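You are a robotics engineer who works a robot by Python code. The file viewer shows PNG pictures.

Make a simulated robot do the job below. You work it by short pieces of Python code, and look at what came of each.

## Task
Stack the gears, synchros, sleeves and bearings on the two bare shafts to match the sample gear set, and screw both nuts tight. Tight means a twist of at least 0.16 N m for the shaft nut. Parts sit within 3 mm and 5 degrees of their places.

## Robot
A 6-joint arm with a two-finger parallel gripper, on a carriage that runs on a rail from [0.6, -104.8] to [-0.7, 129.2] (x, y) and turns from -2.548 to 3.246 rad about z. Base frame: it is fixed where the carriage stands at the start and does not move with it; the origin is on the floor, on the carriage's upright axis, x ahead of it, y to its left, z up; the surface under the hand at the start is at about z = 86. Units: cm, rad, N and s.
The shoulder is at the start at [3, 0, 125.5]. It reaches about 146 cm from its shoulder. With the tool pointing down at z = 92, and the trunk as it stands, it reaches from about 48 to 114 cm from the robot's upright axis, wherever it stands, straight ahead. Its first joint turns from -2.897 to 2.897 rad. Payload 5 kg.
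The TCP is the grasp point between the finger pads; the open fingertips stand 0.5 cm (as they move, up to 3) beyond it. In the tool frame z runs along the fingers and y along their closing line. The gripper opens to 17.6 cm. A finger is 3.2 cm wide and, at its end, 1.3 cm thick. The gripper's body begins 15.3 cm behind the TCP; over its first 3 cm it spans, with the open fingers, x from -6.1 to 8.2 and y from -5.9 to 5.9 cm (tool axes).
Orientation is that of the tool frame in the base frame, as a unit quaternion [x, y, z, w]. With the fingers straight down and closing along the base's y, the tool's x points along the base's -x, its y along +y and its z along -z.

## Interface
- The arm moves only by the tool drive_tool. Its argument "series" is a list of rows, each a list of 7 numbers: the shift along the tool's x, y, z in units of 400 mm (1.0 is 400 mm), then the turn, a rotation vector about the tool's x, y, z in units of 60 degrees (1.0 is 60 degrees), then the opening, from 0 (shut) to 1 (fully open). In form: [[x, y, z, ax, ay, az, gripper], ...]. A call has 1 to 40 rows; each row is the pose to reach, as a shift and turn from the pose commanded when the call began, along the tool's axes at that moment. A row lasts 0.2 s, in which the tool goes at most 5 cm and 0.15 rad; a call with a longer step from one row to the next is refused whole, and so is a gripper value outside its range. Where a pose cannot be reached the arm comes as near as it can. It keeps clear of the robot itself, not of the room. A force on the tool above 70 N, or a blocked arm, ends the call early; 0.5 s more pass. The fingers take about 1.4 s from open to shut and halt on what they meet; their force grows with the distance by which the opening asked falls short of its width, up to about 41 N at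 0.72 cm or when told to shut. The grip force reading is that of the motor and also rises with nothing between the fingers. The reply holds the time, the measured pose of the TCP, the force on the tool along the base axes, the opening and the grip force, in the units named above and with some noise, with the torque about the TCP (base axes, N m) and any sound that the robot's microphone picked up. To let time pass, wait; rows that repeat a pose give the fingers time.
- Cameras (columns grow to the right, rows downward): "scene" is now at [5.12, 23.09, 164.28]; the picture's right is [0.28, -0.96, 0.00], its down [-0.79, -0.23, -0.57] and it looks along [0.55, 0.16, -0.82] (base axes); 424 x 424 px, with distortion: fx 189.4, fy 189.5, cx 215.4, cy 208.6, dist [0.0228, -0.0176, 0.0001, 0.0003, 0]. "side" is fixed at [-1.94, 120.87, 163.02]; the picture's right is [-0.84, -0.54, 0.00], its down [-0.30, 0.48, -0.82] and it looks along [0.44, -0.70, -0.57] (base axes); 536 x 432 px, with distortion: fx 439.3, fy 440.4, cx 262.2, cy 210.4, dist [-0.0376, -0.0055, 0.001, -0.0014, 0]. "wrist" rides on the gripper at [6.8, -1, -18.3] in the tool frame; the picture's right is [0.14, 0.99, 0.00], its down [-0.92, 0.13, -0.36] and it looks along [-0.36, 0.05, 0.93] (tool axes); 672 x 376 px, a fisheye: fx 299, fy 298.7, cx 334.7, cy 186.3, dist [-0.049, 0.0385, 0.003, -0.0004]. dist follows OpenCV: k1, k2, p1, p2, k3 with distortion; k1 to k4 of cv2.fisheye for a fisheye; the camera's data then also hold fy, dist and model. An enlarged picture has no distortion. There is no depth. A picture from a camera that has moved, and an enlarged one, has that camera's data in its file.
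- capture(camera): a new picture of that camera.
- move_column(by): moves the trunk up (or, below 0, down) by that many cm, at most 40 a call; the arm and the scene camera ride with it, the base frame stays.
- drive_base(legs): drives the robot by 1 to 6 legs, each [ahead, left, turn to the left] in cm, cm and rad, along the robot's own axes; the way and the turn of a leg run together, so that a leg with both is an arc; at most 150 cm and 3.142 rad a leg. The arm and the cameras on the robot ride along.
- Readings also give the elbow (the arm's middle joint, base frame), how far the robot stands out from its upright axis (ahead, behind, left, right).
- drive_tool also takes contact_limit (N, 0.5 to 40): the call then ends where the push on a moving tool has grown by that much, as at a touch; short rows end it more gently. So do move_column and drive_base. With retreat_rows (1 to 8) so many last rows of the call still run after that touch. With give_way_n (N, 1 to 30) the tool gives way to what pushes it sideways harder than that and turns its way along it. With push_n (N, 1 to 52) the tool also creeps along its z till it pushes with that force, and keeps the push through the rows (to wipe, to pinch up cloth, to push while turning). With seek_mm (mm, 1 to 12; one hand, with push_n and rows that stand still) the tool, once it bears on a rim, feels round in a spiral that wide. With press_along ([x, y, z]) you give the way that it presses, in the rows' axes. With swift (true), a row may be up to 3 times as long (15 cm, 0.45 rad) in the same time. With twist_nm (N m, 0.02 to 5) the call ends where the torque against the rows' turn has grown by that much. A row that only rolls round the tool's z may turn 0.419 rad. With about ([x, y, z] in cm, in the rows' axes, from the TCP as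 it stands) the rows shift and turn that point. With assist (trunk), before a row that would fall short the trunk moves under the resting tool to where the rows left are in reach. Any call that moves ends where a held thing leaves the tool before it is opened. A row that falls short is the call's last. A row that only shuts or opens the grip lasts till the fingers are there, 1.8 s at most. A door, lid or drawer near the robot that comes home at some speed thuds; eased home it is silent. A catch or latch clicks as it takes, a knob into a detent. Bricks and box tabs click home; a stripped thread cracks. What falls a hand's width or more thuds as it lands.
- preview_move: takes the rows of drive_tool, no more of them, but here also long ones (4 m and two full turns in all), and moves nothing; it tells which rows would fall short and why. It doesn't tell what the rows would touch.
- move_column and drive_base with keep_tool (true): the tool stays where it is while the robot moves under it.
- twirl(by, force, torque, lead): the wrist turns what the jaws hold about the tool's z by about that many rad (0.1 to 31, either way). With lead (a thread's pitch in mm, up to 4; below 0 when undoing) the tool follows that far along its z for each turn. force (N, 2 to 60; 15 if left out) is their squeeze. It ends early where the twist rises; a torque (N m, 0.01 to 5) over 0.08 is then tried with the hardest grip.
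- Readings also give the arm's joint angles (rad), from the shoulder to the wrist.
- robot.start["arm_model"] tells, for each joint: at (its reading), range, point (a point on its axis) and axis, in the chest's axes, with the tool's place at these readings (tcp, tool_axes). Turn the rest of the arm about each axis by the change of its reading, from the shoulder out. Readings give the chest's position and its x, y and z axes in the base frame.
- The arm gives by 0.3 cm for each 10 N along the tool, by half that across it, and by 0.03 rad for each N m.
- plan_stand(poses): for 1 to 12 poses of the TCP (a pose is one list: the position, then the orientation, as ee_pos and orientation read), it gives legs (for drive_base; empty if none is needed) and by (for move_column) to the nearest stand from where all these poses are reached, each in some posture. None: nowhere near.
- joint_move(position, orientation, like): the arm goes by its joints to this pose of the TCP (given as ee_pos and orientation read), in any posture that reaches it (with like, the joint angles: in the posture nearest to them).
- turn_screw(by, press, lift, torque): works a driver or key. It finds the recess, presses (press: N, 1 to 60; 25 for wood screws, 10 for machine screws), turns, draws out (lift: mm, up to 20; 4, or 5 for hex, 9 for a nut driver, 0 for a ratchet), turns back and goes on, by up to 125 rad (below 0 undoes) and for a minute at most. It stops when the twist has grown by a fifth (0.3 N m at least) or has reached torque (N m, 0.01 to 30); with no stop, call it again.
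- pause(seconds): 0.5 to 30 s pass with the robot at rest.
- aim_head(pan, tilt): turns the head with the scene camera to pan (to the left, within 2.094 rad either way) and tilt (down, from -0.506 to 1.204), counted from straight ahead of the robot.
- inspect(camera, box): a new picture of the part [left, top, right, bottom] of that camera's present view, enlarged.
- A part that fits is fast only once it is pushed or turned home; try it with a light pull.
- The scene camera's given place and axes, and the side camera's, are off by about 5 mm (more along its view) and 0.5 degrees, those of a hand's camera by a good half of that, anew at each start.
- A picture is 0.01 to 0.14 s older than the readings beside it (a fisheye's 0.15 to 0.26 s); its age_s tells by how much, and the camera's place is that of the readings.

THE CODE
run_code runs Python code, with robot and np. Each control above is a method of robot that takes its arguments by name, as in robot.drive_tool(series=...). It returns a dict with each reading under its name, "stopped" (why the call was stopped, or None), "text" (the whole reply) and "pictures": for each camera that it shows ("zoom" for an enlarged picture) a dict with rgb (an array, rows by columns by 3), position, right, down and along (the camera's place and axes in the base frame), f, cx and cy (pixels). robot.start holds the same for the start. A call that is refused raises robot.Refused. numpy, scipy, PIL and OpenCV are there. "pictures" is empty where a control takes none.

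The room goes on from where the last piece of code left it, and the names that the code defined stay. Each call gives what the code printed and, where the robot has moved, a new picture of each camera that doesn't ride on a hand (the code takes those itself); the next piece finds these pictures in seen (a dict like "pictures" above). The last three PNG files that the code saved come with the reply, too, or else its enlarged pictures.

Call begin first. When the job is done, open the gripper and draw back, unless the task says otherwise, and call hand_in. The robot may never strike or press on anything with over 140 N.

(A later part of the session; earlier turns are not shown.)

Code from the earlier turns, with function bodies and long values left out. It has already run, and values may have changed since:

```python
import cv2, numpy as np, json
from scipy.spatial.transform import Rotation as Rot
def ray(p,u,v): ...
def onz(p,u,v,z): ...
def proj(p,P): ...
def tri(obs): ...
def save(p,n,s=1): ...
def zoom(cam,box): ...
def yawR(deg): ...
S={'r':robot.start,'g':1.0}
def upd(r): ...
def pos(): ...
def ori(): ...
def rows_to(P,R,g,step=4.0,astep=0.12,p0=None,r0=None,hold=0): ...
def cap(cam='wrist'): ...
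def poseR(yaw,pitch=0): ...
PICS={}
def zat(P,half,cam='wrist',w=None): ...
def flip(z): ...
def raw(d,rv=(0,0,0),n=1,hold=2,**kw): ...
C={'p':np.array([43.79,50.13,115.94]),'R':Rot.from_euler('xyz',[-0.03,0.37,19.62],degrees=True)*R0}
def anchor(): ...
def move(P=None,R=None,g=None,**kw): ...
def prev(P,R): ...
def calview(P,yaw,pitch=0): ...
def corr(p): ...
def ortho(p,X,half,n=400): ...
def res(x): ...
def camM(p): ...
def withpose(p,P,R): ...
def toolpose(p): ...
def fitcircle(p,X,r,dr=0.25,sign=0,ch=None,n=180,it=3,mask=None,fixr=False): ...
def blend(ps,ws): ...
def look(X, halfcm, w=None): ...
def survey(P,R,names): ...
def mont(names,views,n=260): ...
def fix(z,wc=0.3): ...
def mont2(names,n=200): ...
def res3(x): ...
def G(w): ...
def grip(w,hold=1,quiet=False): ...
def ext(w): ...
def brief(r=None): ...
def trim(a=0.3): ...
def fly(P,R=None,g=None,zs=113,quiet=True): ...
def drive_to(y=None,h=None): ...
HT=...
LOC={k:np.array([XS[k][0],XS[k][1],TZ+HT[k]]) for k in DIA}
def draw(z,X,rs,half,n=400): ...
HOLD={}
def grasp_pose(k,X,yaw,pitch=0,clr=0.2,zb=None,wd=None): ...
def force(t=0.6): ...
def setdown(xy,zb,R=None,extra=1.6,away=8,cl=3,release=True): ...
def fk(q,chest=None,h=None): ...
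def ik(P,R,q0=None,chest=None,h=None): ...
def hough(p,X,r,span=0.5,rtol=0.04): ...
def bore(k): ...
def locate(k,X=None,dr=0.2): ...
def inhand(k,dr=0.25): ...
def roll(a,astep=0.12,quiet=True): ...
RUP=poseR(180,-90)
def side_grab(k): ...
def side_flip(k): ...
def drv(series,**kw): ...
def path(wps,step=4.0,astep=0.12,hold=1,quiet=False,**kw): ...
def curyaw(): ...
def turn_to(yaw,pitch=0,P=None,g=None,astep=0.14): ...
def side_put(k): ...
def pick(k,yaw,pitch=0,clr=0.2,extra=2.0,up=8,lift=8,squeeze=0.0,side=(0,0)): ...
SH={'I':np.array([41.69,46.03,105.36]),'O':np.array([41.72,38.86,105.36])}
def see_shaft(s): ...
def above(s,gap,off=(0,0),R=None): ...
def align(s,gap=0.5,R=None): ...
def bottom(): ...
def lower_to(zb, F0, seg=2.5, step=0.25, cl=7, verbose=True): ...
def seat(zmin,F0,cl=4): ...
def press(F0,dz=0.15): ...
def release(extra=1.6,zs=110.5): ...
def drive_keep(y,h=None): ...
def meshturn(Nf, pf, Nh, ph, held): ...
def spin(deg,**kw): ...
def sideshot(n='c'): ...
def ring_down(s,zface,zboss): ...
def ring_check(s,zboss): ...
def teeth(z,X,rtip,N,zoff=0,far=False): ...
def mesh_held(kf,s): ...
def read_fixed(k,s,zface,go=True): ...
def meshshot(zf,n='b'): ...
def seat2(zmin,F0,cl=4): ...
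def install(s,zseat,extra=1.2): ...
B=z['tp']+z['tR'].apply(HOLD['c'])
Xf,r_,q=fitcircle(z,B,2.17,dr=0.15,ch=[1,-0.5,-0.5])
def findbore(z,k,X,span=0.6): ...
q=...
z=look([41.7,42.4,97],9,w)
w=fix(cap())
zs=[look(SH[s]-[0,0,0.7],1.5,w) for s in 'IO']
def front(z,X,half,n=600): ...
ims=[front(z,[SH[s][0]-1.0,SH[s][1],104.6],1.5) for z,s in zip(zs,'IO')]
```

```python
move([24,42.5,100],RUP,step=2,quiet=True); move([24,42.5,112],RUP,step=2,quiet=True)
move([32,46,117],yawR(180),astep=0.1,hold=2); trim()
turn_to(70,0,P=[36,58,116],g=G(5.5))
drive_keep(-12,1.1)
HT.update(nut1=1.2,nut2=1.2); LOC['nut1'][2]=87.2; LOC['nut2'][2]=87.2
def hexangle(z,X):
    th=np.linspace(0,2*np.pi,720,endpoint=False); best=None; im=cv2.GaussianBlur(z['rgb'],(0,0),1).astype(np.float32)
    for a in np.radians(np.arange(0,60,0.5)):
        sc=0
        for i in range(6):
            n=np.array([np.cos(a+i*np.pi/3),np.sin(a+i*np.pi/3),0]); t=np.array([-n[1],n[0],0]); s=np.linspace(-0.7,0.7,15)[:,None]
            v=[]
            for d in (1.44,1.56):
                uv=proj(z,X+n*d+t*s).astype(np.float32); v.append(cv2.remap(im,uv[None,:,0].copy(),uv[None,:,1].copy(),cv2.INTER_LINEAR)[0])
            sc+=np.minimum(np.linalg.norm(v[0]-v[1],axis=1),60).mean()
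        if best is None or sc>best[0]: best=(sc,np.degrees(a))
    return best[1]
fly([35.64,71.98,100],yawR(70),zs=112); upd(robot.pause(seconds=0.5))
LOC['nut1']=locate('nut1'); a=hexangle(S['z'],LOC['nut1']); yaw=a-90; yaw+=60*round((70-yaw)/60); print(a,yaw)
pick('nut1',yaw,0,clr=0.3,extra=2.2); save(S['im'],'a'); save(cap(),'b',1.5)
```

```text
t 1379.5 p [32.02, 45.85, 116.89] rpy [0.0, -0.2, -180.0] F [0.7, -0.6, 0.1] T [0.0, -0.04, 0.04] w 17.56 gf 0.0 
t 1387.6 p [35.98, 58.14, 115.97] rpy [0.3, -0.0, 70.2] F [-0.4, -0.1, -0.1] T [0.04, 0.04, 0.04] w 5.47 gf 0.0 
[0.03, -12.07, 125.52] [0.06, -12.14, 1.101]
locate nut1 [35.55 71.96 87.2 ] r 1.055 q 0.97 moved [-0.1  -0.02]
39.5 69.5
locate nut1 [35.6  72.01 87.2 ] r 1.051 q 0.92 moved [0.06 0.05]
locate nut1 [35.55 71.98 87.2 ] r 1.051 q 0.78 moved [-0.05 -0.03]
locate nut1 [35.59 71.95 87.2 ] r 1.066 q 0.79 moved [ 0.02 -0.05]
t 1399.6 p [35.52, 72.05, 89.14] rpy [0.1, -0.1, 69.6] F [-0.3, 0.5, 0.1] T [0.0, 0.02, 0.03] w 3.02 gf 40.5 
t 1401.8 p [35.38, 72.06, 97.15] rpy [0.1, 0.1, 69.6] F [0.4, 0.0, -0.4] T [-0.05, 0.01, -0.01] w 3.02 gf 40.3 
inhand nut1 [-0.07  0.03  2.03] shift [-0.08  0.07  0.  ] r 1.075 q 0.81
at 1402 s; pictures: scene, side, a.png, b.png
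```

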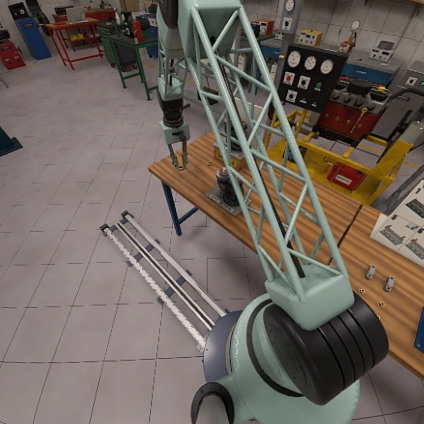

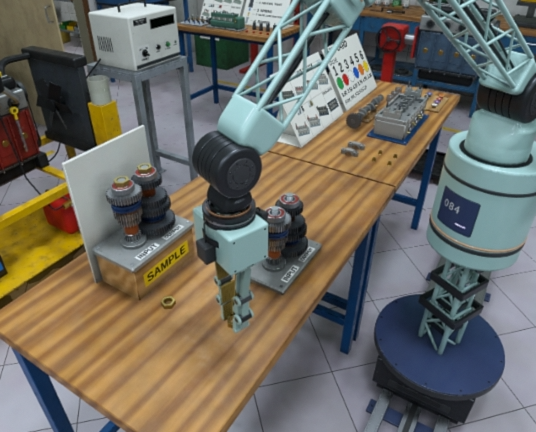

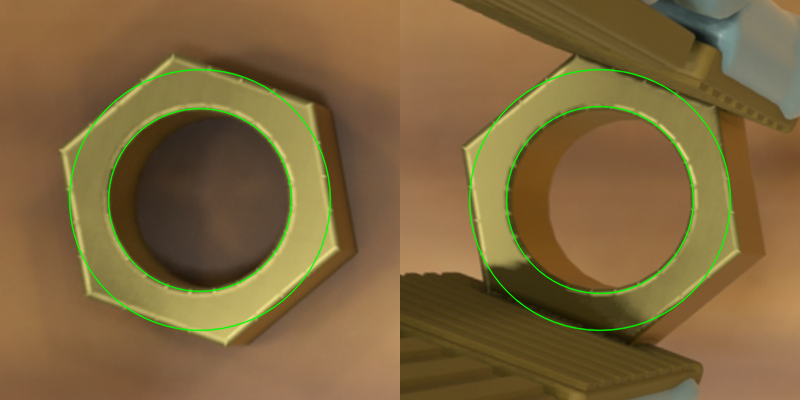

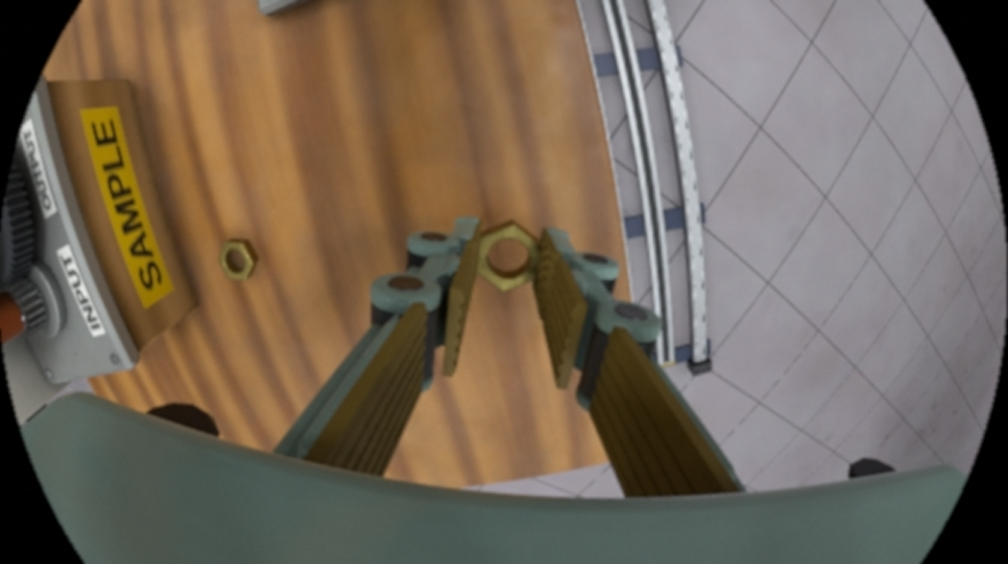

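```python
def nut_view(s):
    k=HOLD['k']; upd(robot.pause(seconds=0.5)); w=fix(cap()); B=w['tp']+w['tR'].apply(HOLD['c']); z=look(B-[0,0,0.6],2.2,w)
    Bf=B.copy(); v=Bf[:2]-z['position'][:2]; a0=np.arctan2(v[1],v[0])
    zt=z['tp'][2]-(z['tp'][2]-SH[s][2]); Xs=np.array([Bf[0],Bf[1],SH[s][2]])
    X,r_,q=fitcircle(z,Xs,0.9,dr=0.2,mask=lambda t:np.cos(t-a0)>0.1,fixr=True)
    S['im']=np.hstack([draw(z,Bf,[1.06],2.0,500),draw(z,Xs,[0.89,1.0],2.0,500),draw(z,X,[0.89,1.0],2.0,500)])
    print('nut',Bf.round(2),'shaft',X.round(2),'q',round(q,2),'d',(X-Bf)[:2].round(3)); return (X-Bf)[:2],q
def nut_align(s,yaw):
    k=HOLD['k']; u=np.array([np.cos(np.radians(yaw)),np.sin(np.radians(yaw))])
    move(C['p']*[1,1,0]+[0,0,113],step=3,quiet=True)
    turn_to(yaw,0,P=above(s,2.5,u*3.8,yawR(yaw)))
    upd(robot.pause(seconds=0.5)); trim(0.5); move(None,yawR(yaw),hold=2,quiet=True)
    c,q=inhand(k,dr=0.0)
    if q>0.6 and np.linalg.norm(c-HOLD['c'])<0.15: HOLD['c']=(c+HOLD['c'])/2
    X,q,z=see_shaft(s); B=z['tp']+z['tR'].apply(HOLD['c']); P=C['p']+X+[0,0,0.25+HT[k]]-B
    path([([P[0],P[1],C['p'][2]],None,None,1.5),(P,None,None,0.5)],hold=3)
    return nut_view(s)
d,q=nut_align('I',205); save(S['im'],'a'); print(S['r']['joint angles'])
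```

```text
inhand nut1 [-0.08  0.02  2.03] shift [-0.01 -0.01 -0.  ] r 1.05 q 0.68
shaft I [ 41.62  45.89 105.36] r 0.92 q 0.74 d [-0.07 -0.14]
t 1412.1 p [41.77, 45.94, 108.89] rpy [0.0, 0.1, -155.0] F [-0.9, 0.1, -0.4] T [0.0, 0.0, 0.05] w 3.02 gf 40.8 
nut [ 41.72  45.94 106.9 ] shaft [ 41.65  45.96 105.36] q 0.33 d [-0.062  0.014]
[0.161, 0.557, 0.0, 1.977, -0.003, 0.607, -2.634]
at 1413 s; pictures: scene, side, a.png
```

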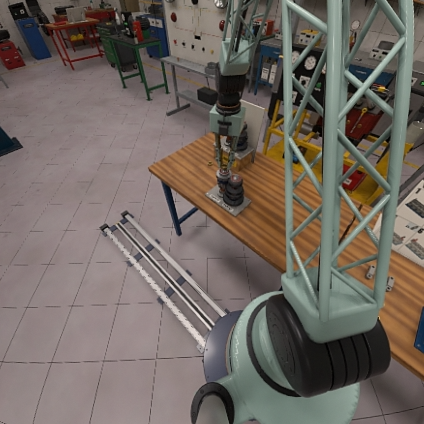

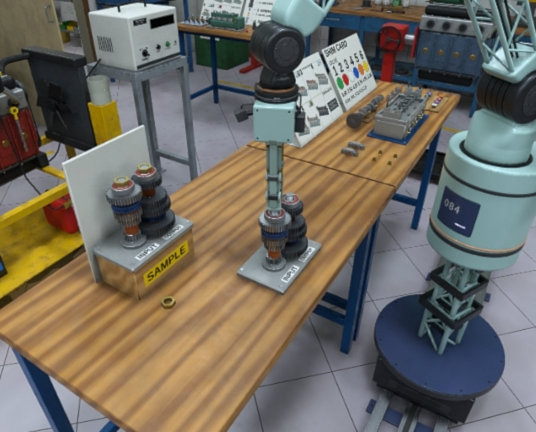

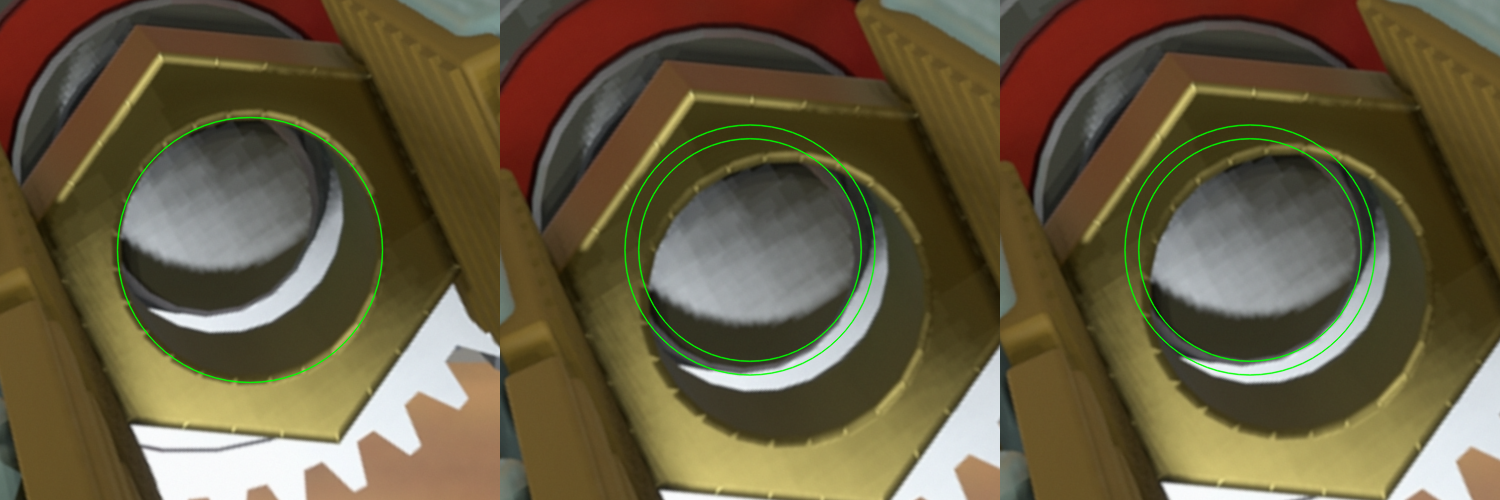

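```python
move(C['p']+[-0.06,0.02,0],hold=3,quiet=True)
d,q=nut_view('I'); im=S['im']
F0=np.mean([force()[0] for i in range(2)],0); S['F0']=F0; print(F0)
r=move(C['p']-[0,0,1.0],step=0.06,contact_limit=3,hold=1); print(bottom(),force())
d,q=nut_view('I'); save(np.vstack([im,S['im']]),'a'); save(zoom('side',[255,192,295,232]),'b',1.5)
```

```text
nut [ 41.71  45.94 106.9 ] shaft [ 41.65  45.96 105.36] q 0.33 d [-0.062  0.011]
[-0.2  -0.35 -0.55]
t 1419.0 p [41.78, 45.98, 108.05] rpy [0.0, 0.1, -155.0] F [-1.1, 0.4, 0.1] T [0.04, 0.01, 0.03] w 3.02 gf 40.9 
104.81987698283208 (array([-1.7,  0.6, -1.3]), array([0.04, 0.04, 0.02]))
nut [ 41.69  45.88 105.99] shaft [ 41.76  45.94 105.36] q 0.37 d [0.073 0.057]
at 1420 s; pictures: scene, side, a.png, b.png
```

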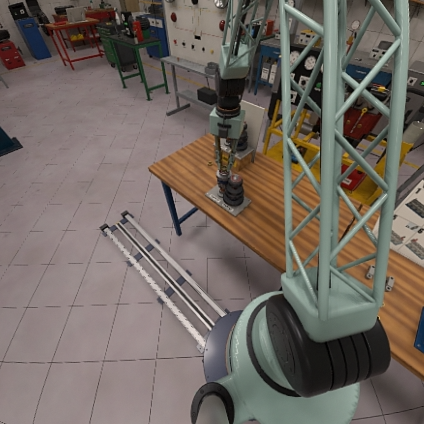

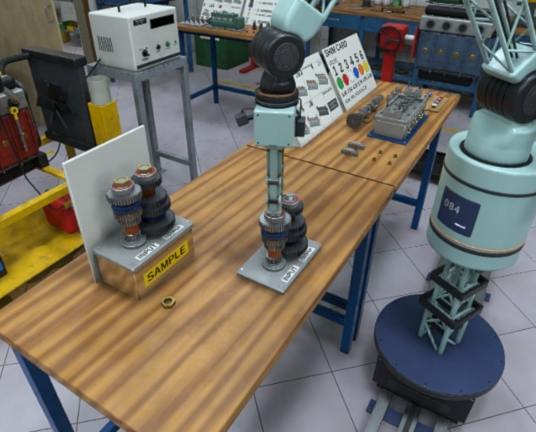

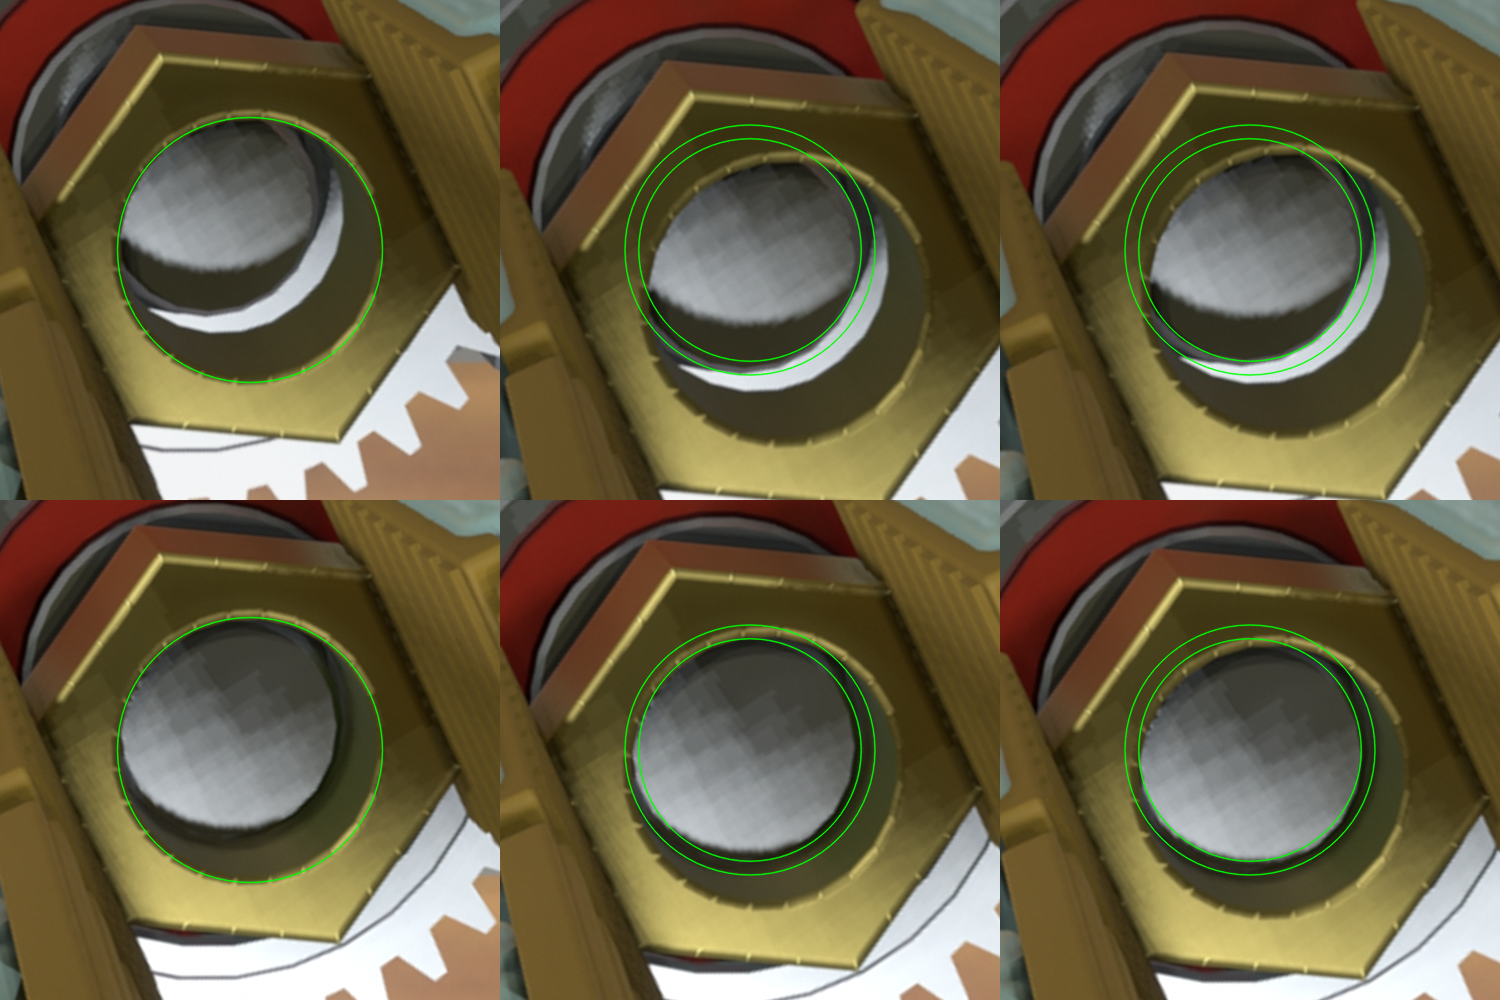

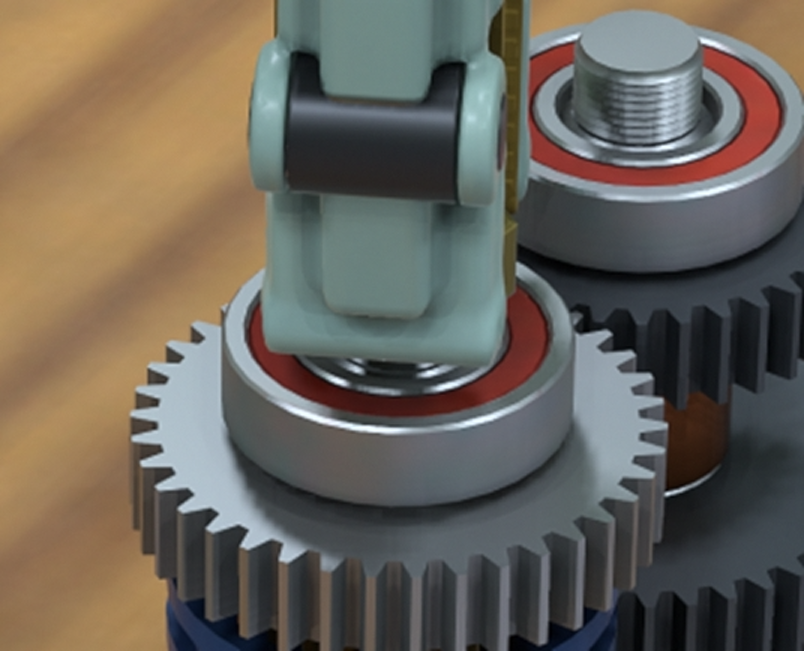

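```python
r=move(C['p']-[0,0,0.8],step=0.05,contact_limit=3,hold=1); print(bottom(),force())
print(r['text'])
move(C['p']-[0,0,0.1],step=0.05,hold=2); print(bottom(),force(1.0))
d,q=nut_view('I'); save(S['im'],'a')
```

```text
t 1421.1 p [41.72, 46.07, 107.97] rpy [0.0, 0.1, -155.0] F [-1.6, 0.2, 0.8] T [0.02, 0.02, 0.0] w 3.02 gf 40.4 stopped in row 2: the force on the tool changed by as much as was aske
104.73987698283209 (array([-2.2,  1.7, -0.3]), array([ 0.01,  0.01, -0.04]))
clock: 1421.1
ee_pos: [41.72, 46.07, 107.97]
orientation: [0.976, 0.216, 0.001, 0.0]
wrist_force: [-1.6, 0.2, 0.8]
torque: [0.02, 0.02, 0.0]
gripper_width: 3.02
grip_force: 40.4
joint angles: [0.159, 0.569, 0.0, 1.984, -0.003, 0.59, -2.632]
elbow: [24.22, 21.98, 177.81]
joints allow a turn about the tool's z of: [5.585, -0.349]
trunk travel left (down, up): [-22.2, 12.8]
robot x, y, heading: [0.06, -12.14, 1.101]
stands out: [152.3, 109.1, 87.1, 64.9]
chest position: [0.02, -12.06, 125.52]
chest axes: [[0.4522, 0.8919, 0.0], [-0.8919, 0.4522, -0.0001], [-0.0001, 0.0, 1.0]]
head pan, tilt: [-0.349, 0.901]
stopped in row 2: the force on the tool changed by as much as was asked; the commanded pose now lies on the row's line, as far along as the tool got
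t 1422.6 p [41.73, 46.07, 107.97] rpy [0.0, 0.1, -155.0] F [-3.4, 2.5, -0.4] T [-0.02, 0.02, -0.03] w 3.02 gf 40.8 
104.73987698283209 (array([-2.4,  3.2,  0.3]), array([0.01, 0.04, 0.01]))
nut [ 41.66  46.05 105.85] shaft [ 41.75  46.12 105.36] q 0.48 d [0.083 0.063]
at 1424 s; pictures: scene, side, a.png
```

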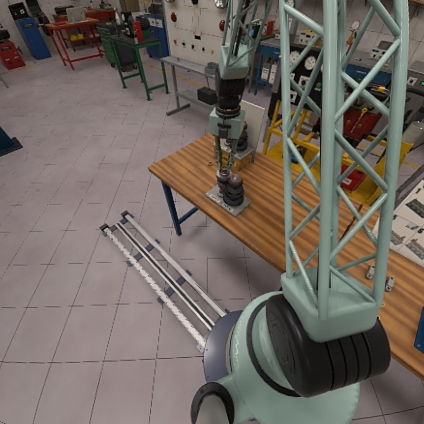

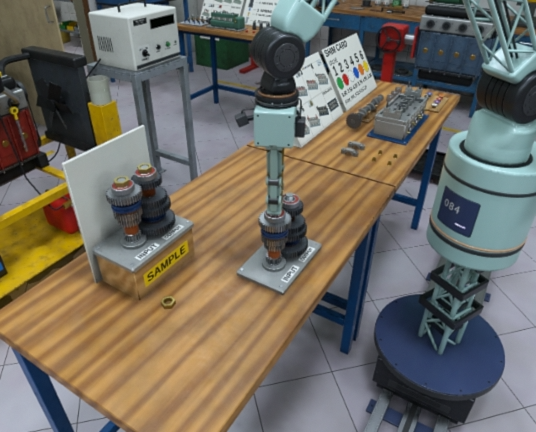

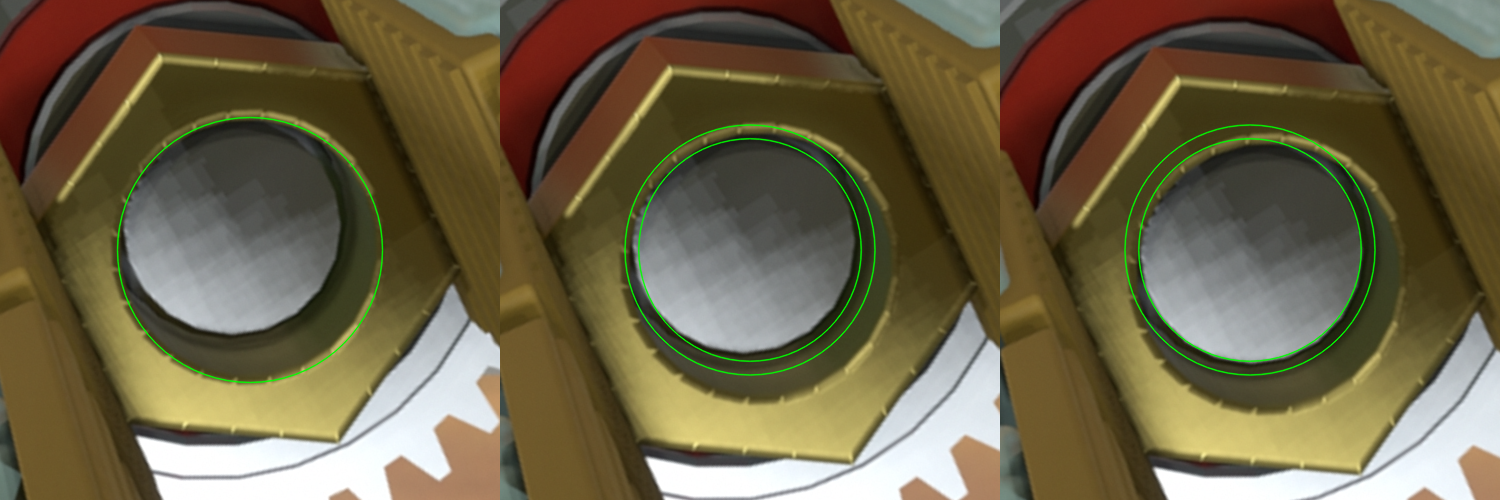

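```python
move(C['p']+[-0.035,0.045,-0.08],step=0.05,hold=2); F,T=force(1.0); print(round(bottom(),2),F-F0,T)
def screw(a,lead=0.15,tw=0.3,astep=0.1):
    # roll about the nut's own axis, following the lead
    n=int(np.ceil(abs(a)/0.3)); R=C['R']; c=HOLD['c']*[1,1,0]; B=C['p']+R.apply(c); wps=[]
    for i in range(1,n+1):
        t=a*i/n; Ri=R*Rot.from_rotvec([0,0,t]); wps.append((B-Ri.apply(c)-[0,0,lead*t/(2*np.pi)],Ri,None))
    return path(wps,astep=astep,hold=2,twist_nm=tw,quiet=True)
for i in range(3):
    r=screw(1.0,tw=0.2); F,T=force(0.8); print(round(bottom(),2),(F-F0).round(1),T,r['stopped'],[l for l in r['text'].split('\n') if 'sound' in l])
    if r['stopped']: break
    dF=F-F0
    if np.linalg.norm(dF[:2])>2: move(C['p']+[dF[0]*0.012,dF[1]*0.012,0],quiet=True)
```

```text
t 1425.0 p [41.73, 46.08, 107.97] rpy [0.0, 0.1, -155.0] F [-3.4, -0.2, 4.9] T [-0.01, 0.0, -0.01] w 3.02 gf 40.9 
104.74 [-3.8  -1.75  5.65] [-0.06  0.07 -0.01]
104.72 [-3.7  3.   3. ] [-0.03  0.05  0.  ] None []
104.69 [2.2 2.  6.1] [-0.02  0.06  0.04] None []
104.64 [ 0.3 -0.6  6. ] [0.02 0.01 0.05] None []
at 1438 s; pictures: scene, side
```

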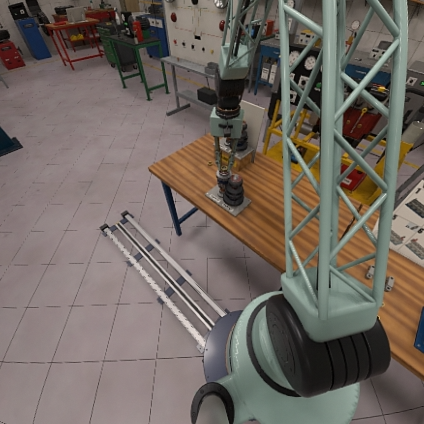

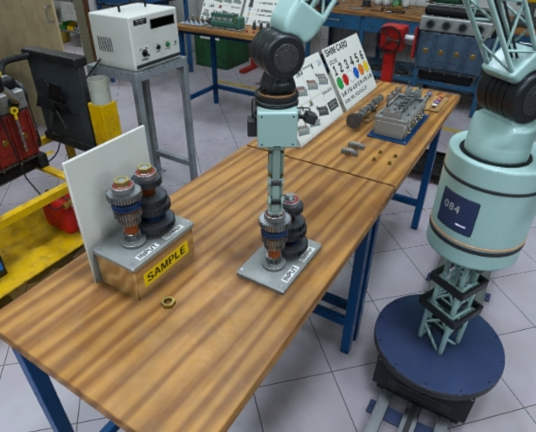

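```python
r=screw(1.6,tw=0.2); F,T=force(0.8); print(round(bottom(),2),(F-F0).round(1),T,r['stopped'])
move(C['p']+[0,0,0.35],step=0.06,hold=2,quiet=True); F,T=force(0.8); print('pull',round(bottom(),2),(F-F0).round(1),T)
move(C['p']-[0,0,0.17],step=0.06,hold=2,quiet=True); F,T=force(0.8); print('back',round(bottom(),2),(F-F0).round(1),T)
print(S['r']['joint angles'])
```

```text
104.6 [ 3.  -2.9  3.6] [-0.03 -0.02  0.  ] None
pull 104.6 [ 0.7  0.4 -5.2] [ 0.02  0.   -0.07]
back 104.6 [ 2.4 -3.6 -0.2] [-0.03 -0.01 -0.01]
[0.159, 0.569, 0.0, 1.986, 0.0, 0.586, 1.965]
at 1447 s; pictures: scene, side
```

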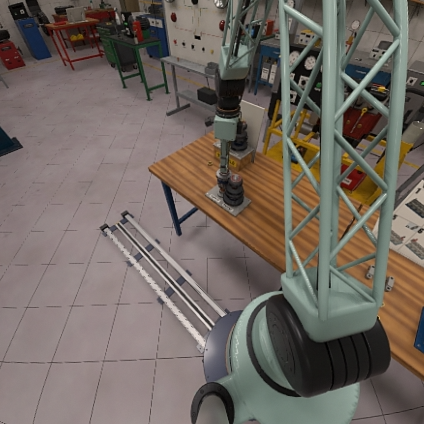

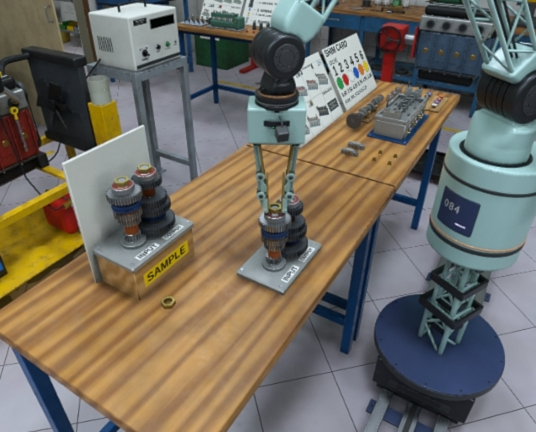

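```python
move(C['p']+[0.03,-0.045,0],quiet=True)
r=upd(robot.twirl(by=31,lead=1.5,torque=0.25,force=15)); print(r['text'])
S['g']=G(r['gripper_width']); anchor()
save(zoom('wrist',[290,120,390,220]),'a',1.2); save(zoom('side',[255,192,295,232]),'b',1.5)
```

```text
clock: 1514.1
ee_pos: [41.74, 45.93, 107.32]
orientation: [0.76, 0.65, -0.005, -0.003]
wrist_force: [-0.4, 0.6, 0.2]
mean force: [0.11, -0.07, -0.7]
torque: [0.02, 0.0, 0.0]
gripper_width: 4.53
grip_force: 0.1
joint angles: [0.164, 0.578, 0.0, 1.983, 0.016, 0.588, 2.651]
elbow: [24.53, 22.2, 177.63]
trunk travel left (down, up): [-22.2, 12.8]
robot x, y, heading: [0.06, -12.14, 1.101]
stands out: [152.3, 109.1, 87.1, 64.9]
chest position: [0.03, -12.06, 125.52]
chest axes: [[0.4523, 0.8919, 0.0], [-0.8919, 0.4523, 0.0], [0.0, 0.0, 1.0]]
head pan, tilt: [-0.349, 0.901]
fingers rolled: 19.548
strokes: 7
at 1514 s; pictures: scene, side, a.png, b.png
```

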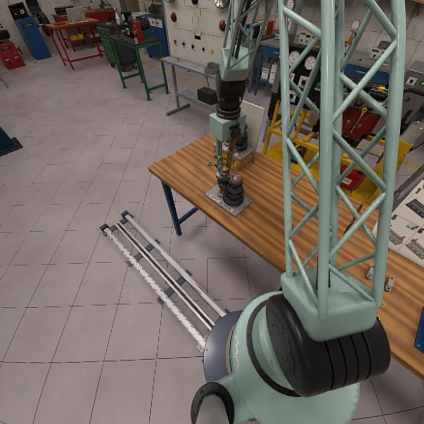

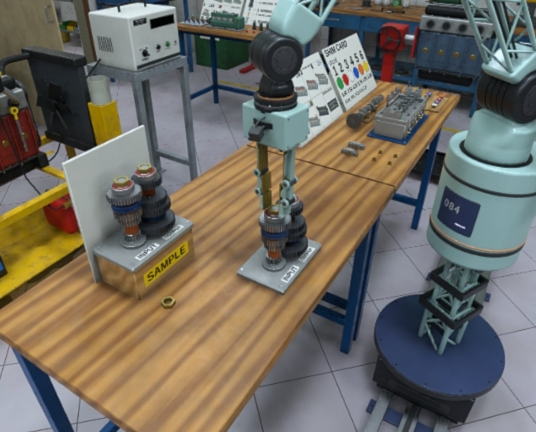

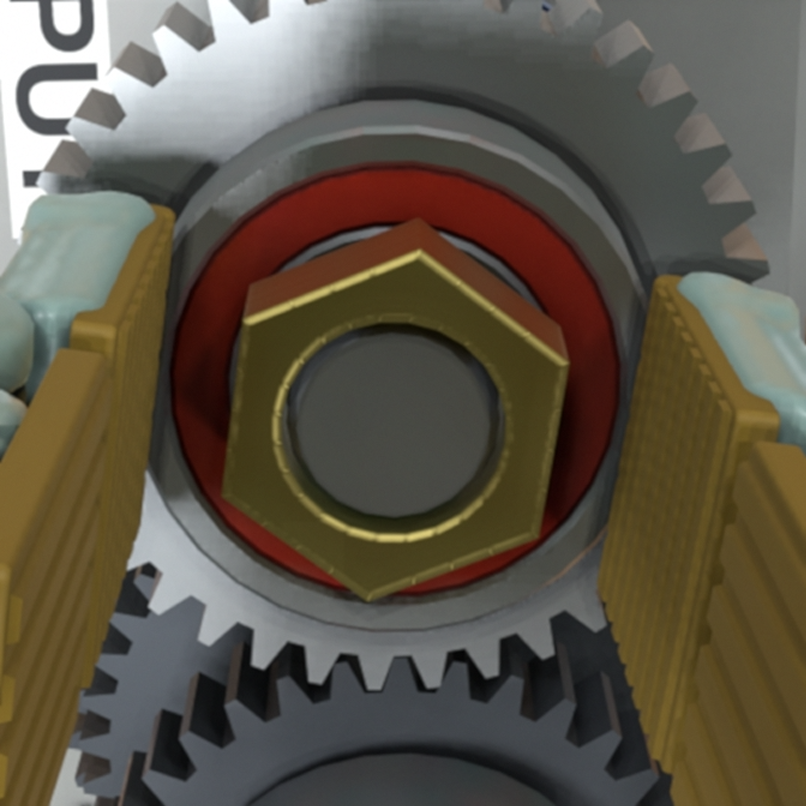

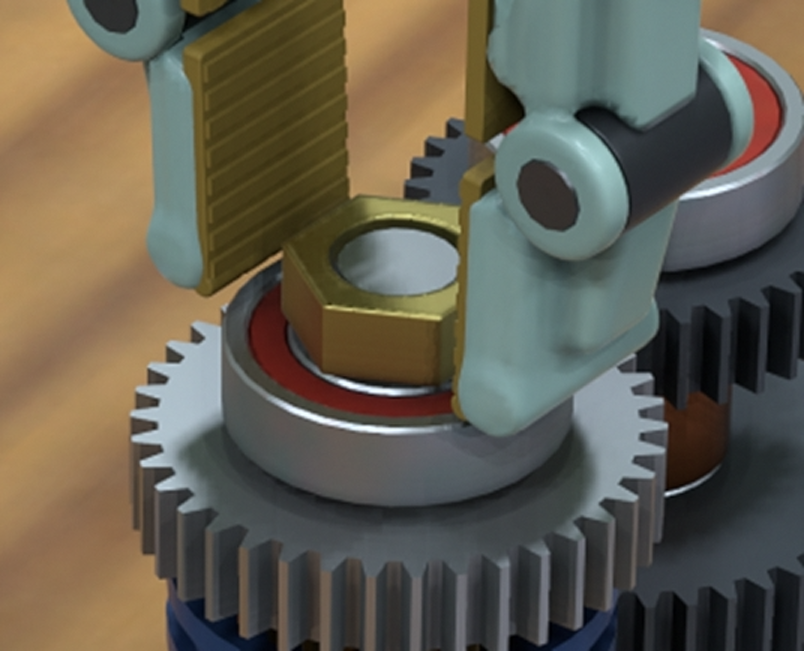

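```python
print(r['stopped'],{k:v for k,v in r.items() if k not in('text','pictures')})
def nut_state(s):
    upd(robot.pause(seconds=0.5)); w=fix(cap()); X=SH[s]+[0,0,0.05]; z=look(X,2.4,w)
    Xf,r_,q=findbore(z,'nut1',X,0.3); a=hexangle(z,Xf); S['im']=draw(z,Xf,[r_,0.89],2.4,600)
    print('nut at',Xf.round(2),round(r_,3),round(q,2),'flats',a,'tool yaw',round(curyaw(),1),'tcp',z['tp'].round(2)); return Xf,a,z
move([SH['I'][0],SH['I'][1],107.65],yawR(curyaw()),step=0.2,hold=2)
Xf,a,z=nut_state('I')
r=upd(robot.twirl(by=15,lead=1.5,torque=0.25,force=15)); print(r['text'])
S['g']=G(r['gripper_width']); anchor()
Xf,a,z=nut_state('I'); save(S['im'],'a'); save(zoom('side',[255,192,295,232]),'b',1.5)
```

```text
None {'stopped': None, 'clock': 1514.1, 'ee_pos': [41.74, 45.93, 107.32], 'orientation': [0.76, 0.65, -0.005, -0.003], 'wrist_force': [-0.4, 0.6, 0.2], 'mean force': [0.11, -0.07, -0.7], 'torque': [0.02, 0.0, 0.0], 'gripper_width': 4.53, 'grip_force': 0.1, 'joint angles': [0.164, 0.578, 0.0, 1.983, 0.016, 0.588, 2.651], 'elbow': [24.53, 22.2, 177.63], 'trunk travel left (down, up)': [-22.2, 12.8], 'robot x, y, heading': [0.06, -12.14, 1.101], 'stands out': [152.3, 109.1, 87.1, 64.9], 'chest position': [0.03, -12.06, 125.52], 'chest axes': [[0.4523, 0.8919, 0.0], [-0.8919, 0.4523, 0.0], [0.0, 0.0, 1.0]], 'head pan, tilt': [-0.349, 0.901], 'fingers rolled': 19.548, 'strokes': 7}
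t 1515.3 p [41.75, 45.99, 107.53] rpy [0.2, -0.1, -98.9] F [0.2, -0.2, -0.5] T [0.01, -0.02, 0.02] w 4.53 gf 0.1 
nut at [ 41.73  45.96 105.41] 1.025 0.68 flats 51.5 tool yaw -98.9 tcp [ 41.7   46.02 107.59]
clock: 1535.3
ee_pos: [41.8, 45.96, 107.49]
orientation: [0.709, -0.705, -0.001, 0.001]
wrist_force: [0.2, 0.2, 0.1]
mean force: [-0.19, 0.08, -0.04]
torque: [-0.01, -0.03, 0.01]
gripper_width: 4.53
grip_force: 0.2
joint angles: [0.161, 0.572, 0.0, 1.986, 0.007, 0.585, -0.642]
elbow: [24.21, 22.15, 177.72]
trunk travel left (down, up): [-22.2, 12.8]
robot x, y, heading: [0.06, -12.14, 1.101]
stands out: [152.3, 109.1, 87.1, 64.9]
chest position: [0.03, -12.06, 125.52]
chest axes: [[0.4523, 0.8919, 0.0], [-0.8919, 0.4523, 0.0], [0.0, 0.0, 1.0]]
head pan, tilt: [-0.349, 0.901]
fingers rolled: 0.716
strokes: 2
stopped: the twist at the wrist rose to the torque asked for
nut at [ 41.65  45.93 105.41] 1.067 0.62 flats 1.0 tool yaw 90.3 tcp [ 41.71  45.97 107.54]
at 1536 s; pictures: scene, side, a.png, b.png
```

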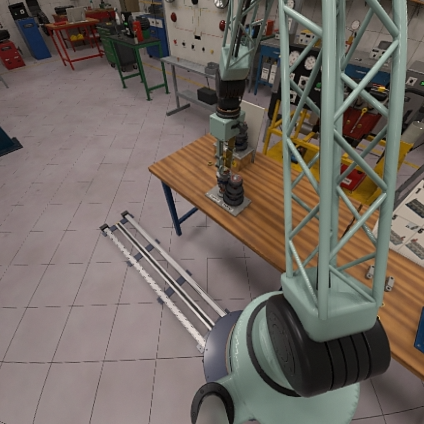

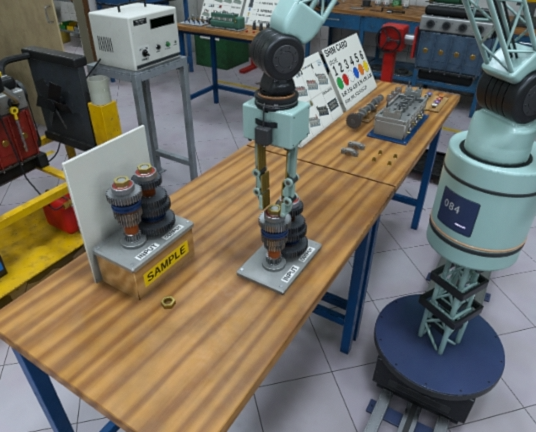

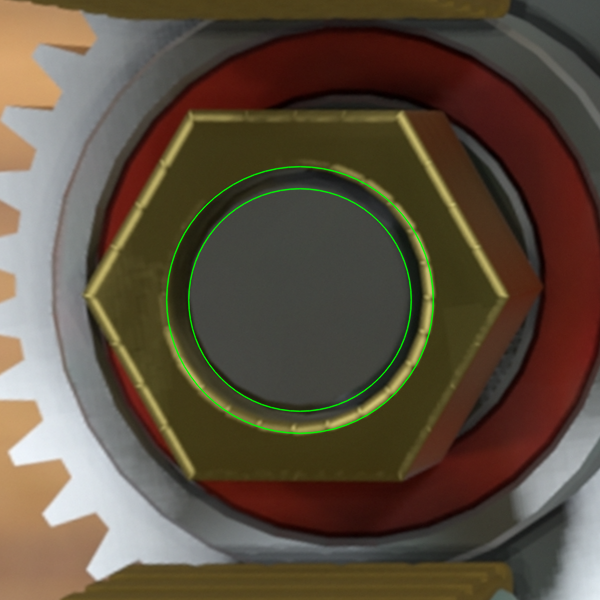

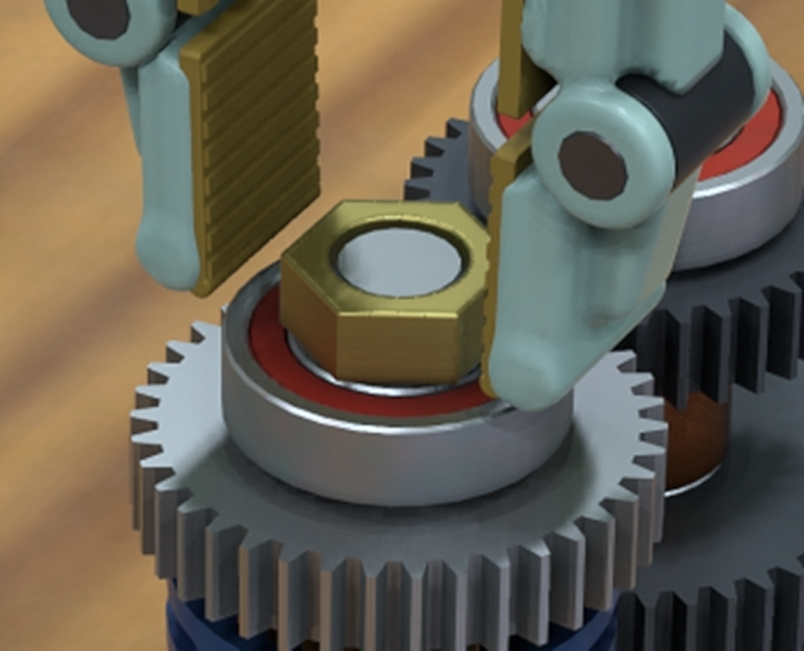

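```python
def tz(n=5): 
    v=[force(0.5) for i in range(n)]; return np.mean([x[0] for x in v],0),np.mean([x[1] for x in v],0)
def torque_check(s,goal=0.25,maxsteps=30):
    Xf,a,z=nut_state(s); y0=curyaw(); yaw=a-90; yaw+=60*round((y0-yaw)/60)
    d=np.array([Xf[0]-z['tp'][0],Xf[1]-z['tp'][1],0])
    move(C['p']+d*0.7,yawR(yaw),hold=2,quiet=True)
    Fa,Ta=tz(); move(None,None,G(3.4),quiet=True); move(None,None,0,hold=3,quiet=True)
    HOLD.clear(); HOLD.update(k='nut1',c=np.array([0,0,2.0]),w=S['r']['gripper_width'])
    F,T=tz(3); print('gripped',S['r']['gripper_width'],(F-Fa).round(1),(T-Ta).round(3))
    for i in range(maxsteps):
        move(None,C['R']*Rot.from_rotvec([0,0,0.012]),hold=1,quiet=True); F,T=tz(3); t=T[2]-Ta[2]
        print(i,round(t,3),(F-Fa).round(1),S['r']['joint angles'][6],S['r']['gripper_width'])
        if t>=goal: break
    F,T=tz(6); print('held twist',round(T[2]-Ta[2],3))
    move(None,None,G(4.6),hold=3,quiet=True)
    Xf,a2,z=nut_state(s); print('flats',a,'->',a2)
torque_check('I')
```

```text
nut at [ 41.64  45.93 105.41] 1.063 0.65 flats 0.5 tool yaw 90.3 tcp [ 41.71  45.97 107.54]
gripped 2.98 [ 0.2  0.1 -0.1] [ 0.002 -0.002 -0.021]
0 0.155 [ 0.8  0.2 -0.3] -0.639 2.98
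1 0.245 [ 0.1  0.5 -0. ] -0.628 2.98
2 0.295 [ 0.  -0.1  0.2] -0.616 2.98
held twist 0.202
nut at [ 41.75  45.94 105.41] 1.066 0.64 flats 0.0 tool yaw 88.4 tcp [ 41.8   45.99 107.48]
flats 0.5 -> 0.0
at 1554 s; pictures: scene, side, 1809_zoom.png, 1842_zoom.png
```

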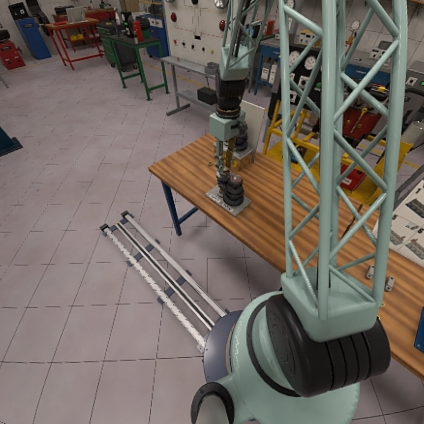

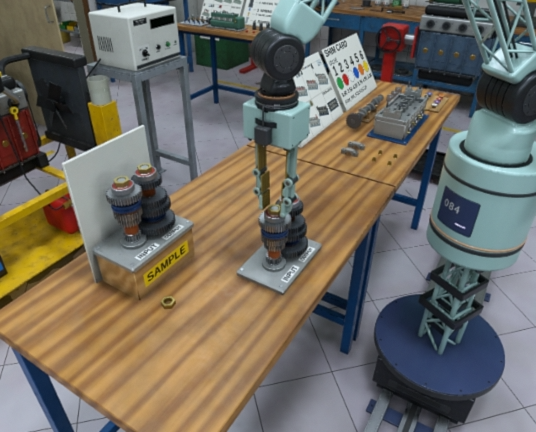

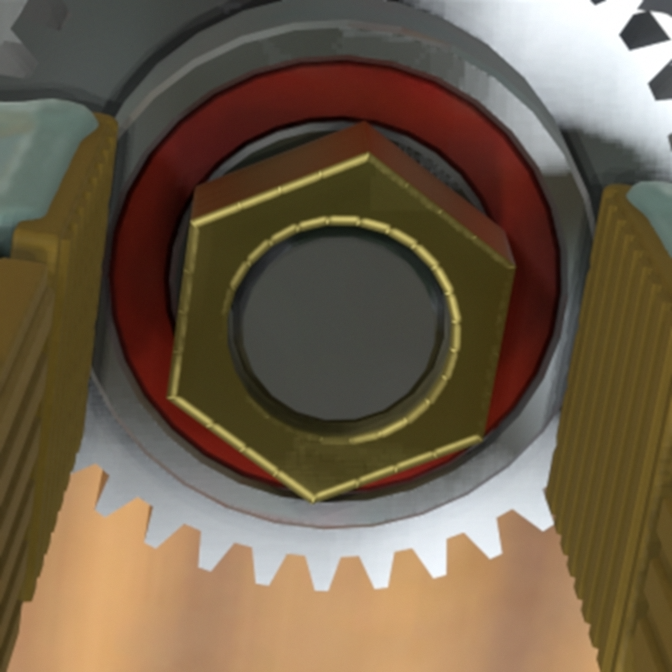

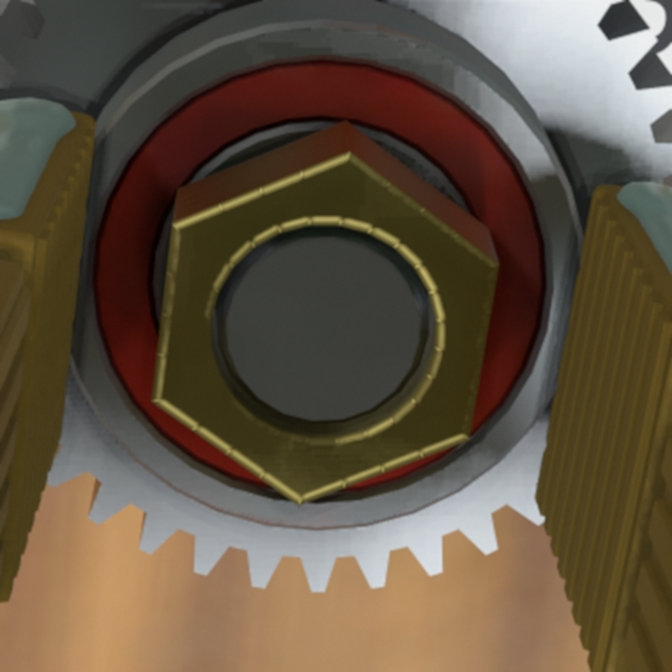

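```python
torque_check('I',goal=0.34,maxsteps=9); save(S['im'],'a')
```

```text
nut at [ 41.75  45.94 105.41] 1.066 0.64 flats 1.0 tool yaw 88.4 tcp [ 41.8   45.99 107.48]
gripped 3.06 [ 0.9  0.2 -0.2] [-0.001 -0.035 -0.261]
0 -0.151 [ 2.4  1.9 -0.2] -0.635 3.06
1 0.019 [3.  1.7 0.1] -0.627 2.99
2 0.162 [0.5 0.6 0.1] -0.62 2.99
3 0.275 [ 2.6 -2.2 -0. ] -0.606 2.99
4 0.279 [0.5 0.  0.3] -0.595 2.99
5 0.275 [ 4.9 -1.   0. ] -0.574 2.99
6 0.252 [ 6.  -0.1  0.2] -0.572 2.99
7 0.262 [ 5.1 -0.1  0. ] -0.553 2.99
8 0.279 [ 2.9  1.6 -0.2] -0.546 2.99
held twist 0.235
nut at [ 41.7   45.91 105.41] 1.07 0.59 flats 57.00000000000001 tool yaw 84.8 tcp [ 41.66  45.82 107.56]
flats 1.0 -> 57.00000000000001
at 1584 s; pictures: scene, side, a.png
```

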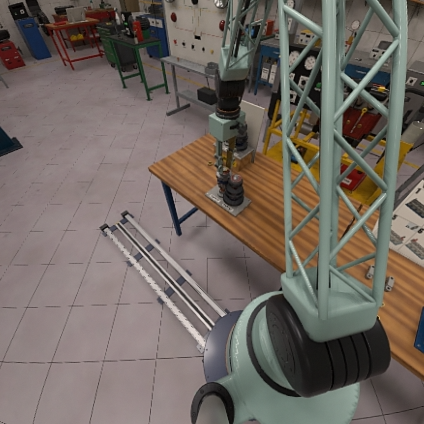

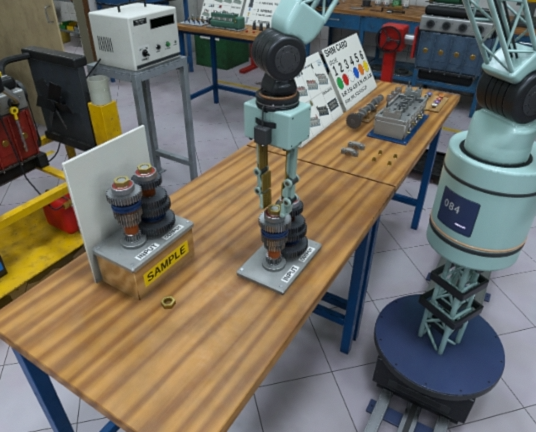

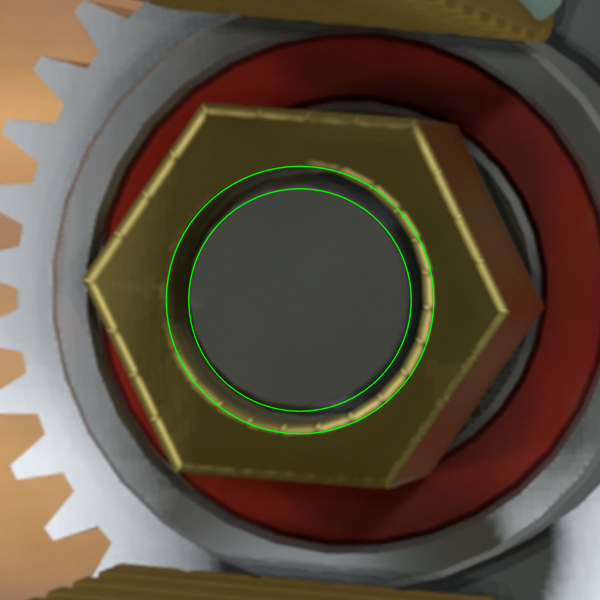

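```python
move(C['p']+[0,0,2],step=0.5,quiet=True); move(C['p']+[0,0,4],step=2,quiet=True); trim()
fly([55,70.07,116],yawR(100),G(5.3),zs=116)
move([56.4,70.07,101],step=2,hold=3,quiet=True); upd(robot.pause(seconds=0.5)); trim()
LOC['nut2']=locate('nut2'); a=hexangle(S['z'],LOC['nut2']); yaw=a-90; yaw+=60*round((100-yaw)/60); print(a,yaw)
pick('nut2',yaw,0,clr=0.35,extra=2.2,side=(-2,0)); save(S['im'],'b')
move([50,66,113],step=2.5,quiet=True); move([44,50,114],step=3,quiet=True)
d,q=nut_align('O',205); save(S['im'],'a'); print(S['r']['joint angles'])
```

```text
locate nut2 [56.55 70.14 87.2 ] r 1.046 q 0.94 moved [0.05 0.07]
10.5 100.5
locate nut2 [56.47 70.08 87.2 ] r 1.046 q 0.85 moved [-0.08 -0.06]
locate nut2 [56.55 70.08 87.2 ] r 1.068 q 0.58 moved [ 0.08 -0.  ]
locate nut2 [56.53 70.12 87.2 ] r 1.083 q 0.64 moved [0.02 0.04]
t 1600.2 p [56.45, 70.26, 89.35] rpy [0.0, 0.0, 100.6] F [-0.4, -0.4, -0.9] T [-0.01, 0.0, 0.0] w 3.04 gf 40.9 
t 1602.7 p [54.42, 70.13, 97.27] rpy [0.2, 0.1, 100.6] F [0.4, 0.0, -0.7] T [0.03, 0.0, 0.0] w 3.04 gf 40.9 
inhand nut2 [0.1  0.03 2.16] shift [0.01 0.04 0.  ] r 1.071 q 0.67
inhand nut2 [0.05 0.02 2.16] shift [-0.05 -0.01 -0.  ] r 1.033 q 0.69
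shaft O [ 41.73  38.62 105.36] r 0.928 q 0.67 d [ 0.01 -0.24]
t 1615.0 p [41.82, 38.81, 109.03] rpy [0.0, 0.2, -155.0] F [-0.5, -0.1, 0.7] T [0.01, 0.0, -0.01] w 3.04 gf 40.7 
nut [ 41.82  38.81 106.87] shaft [ 41.74  38.79 105.36] q 0.36 d [-0.087 -0.027]
[0.227, 0.496, 0.0, 2.11, -0.002, 0.532, -2.702]
at 1616 s; pictures: scene, side, b.png, a.png
```

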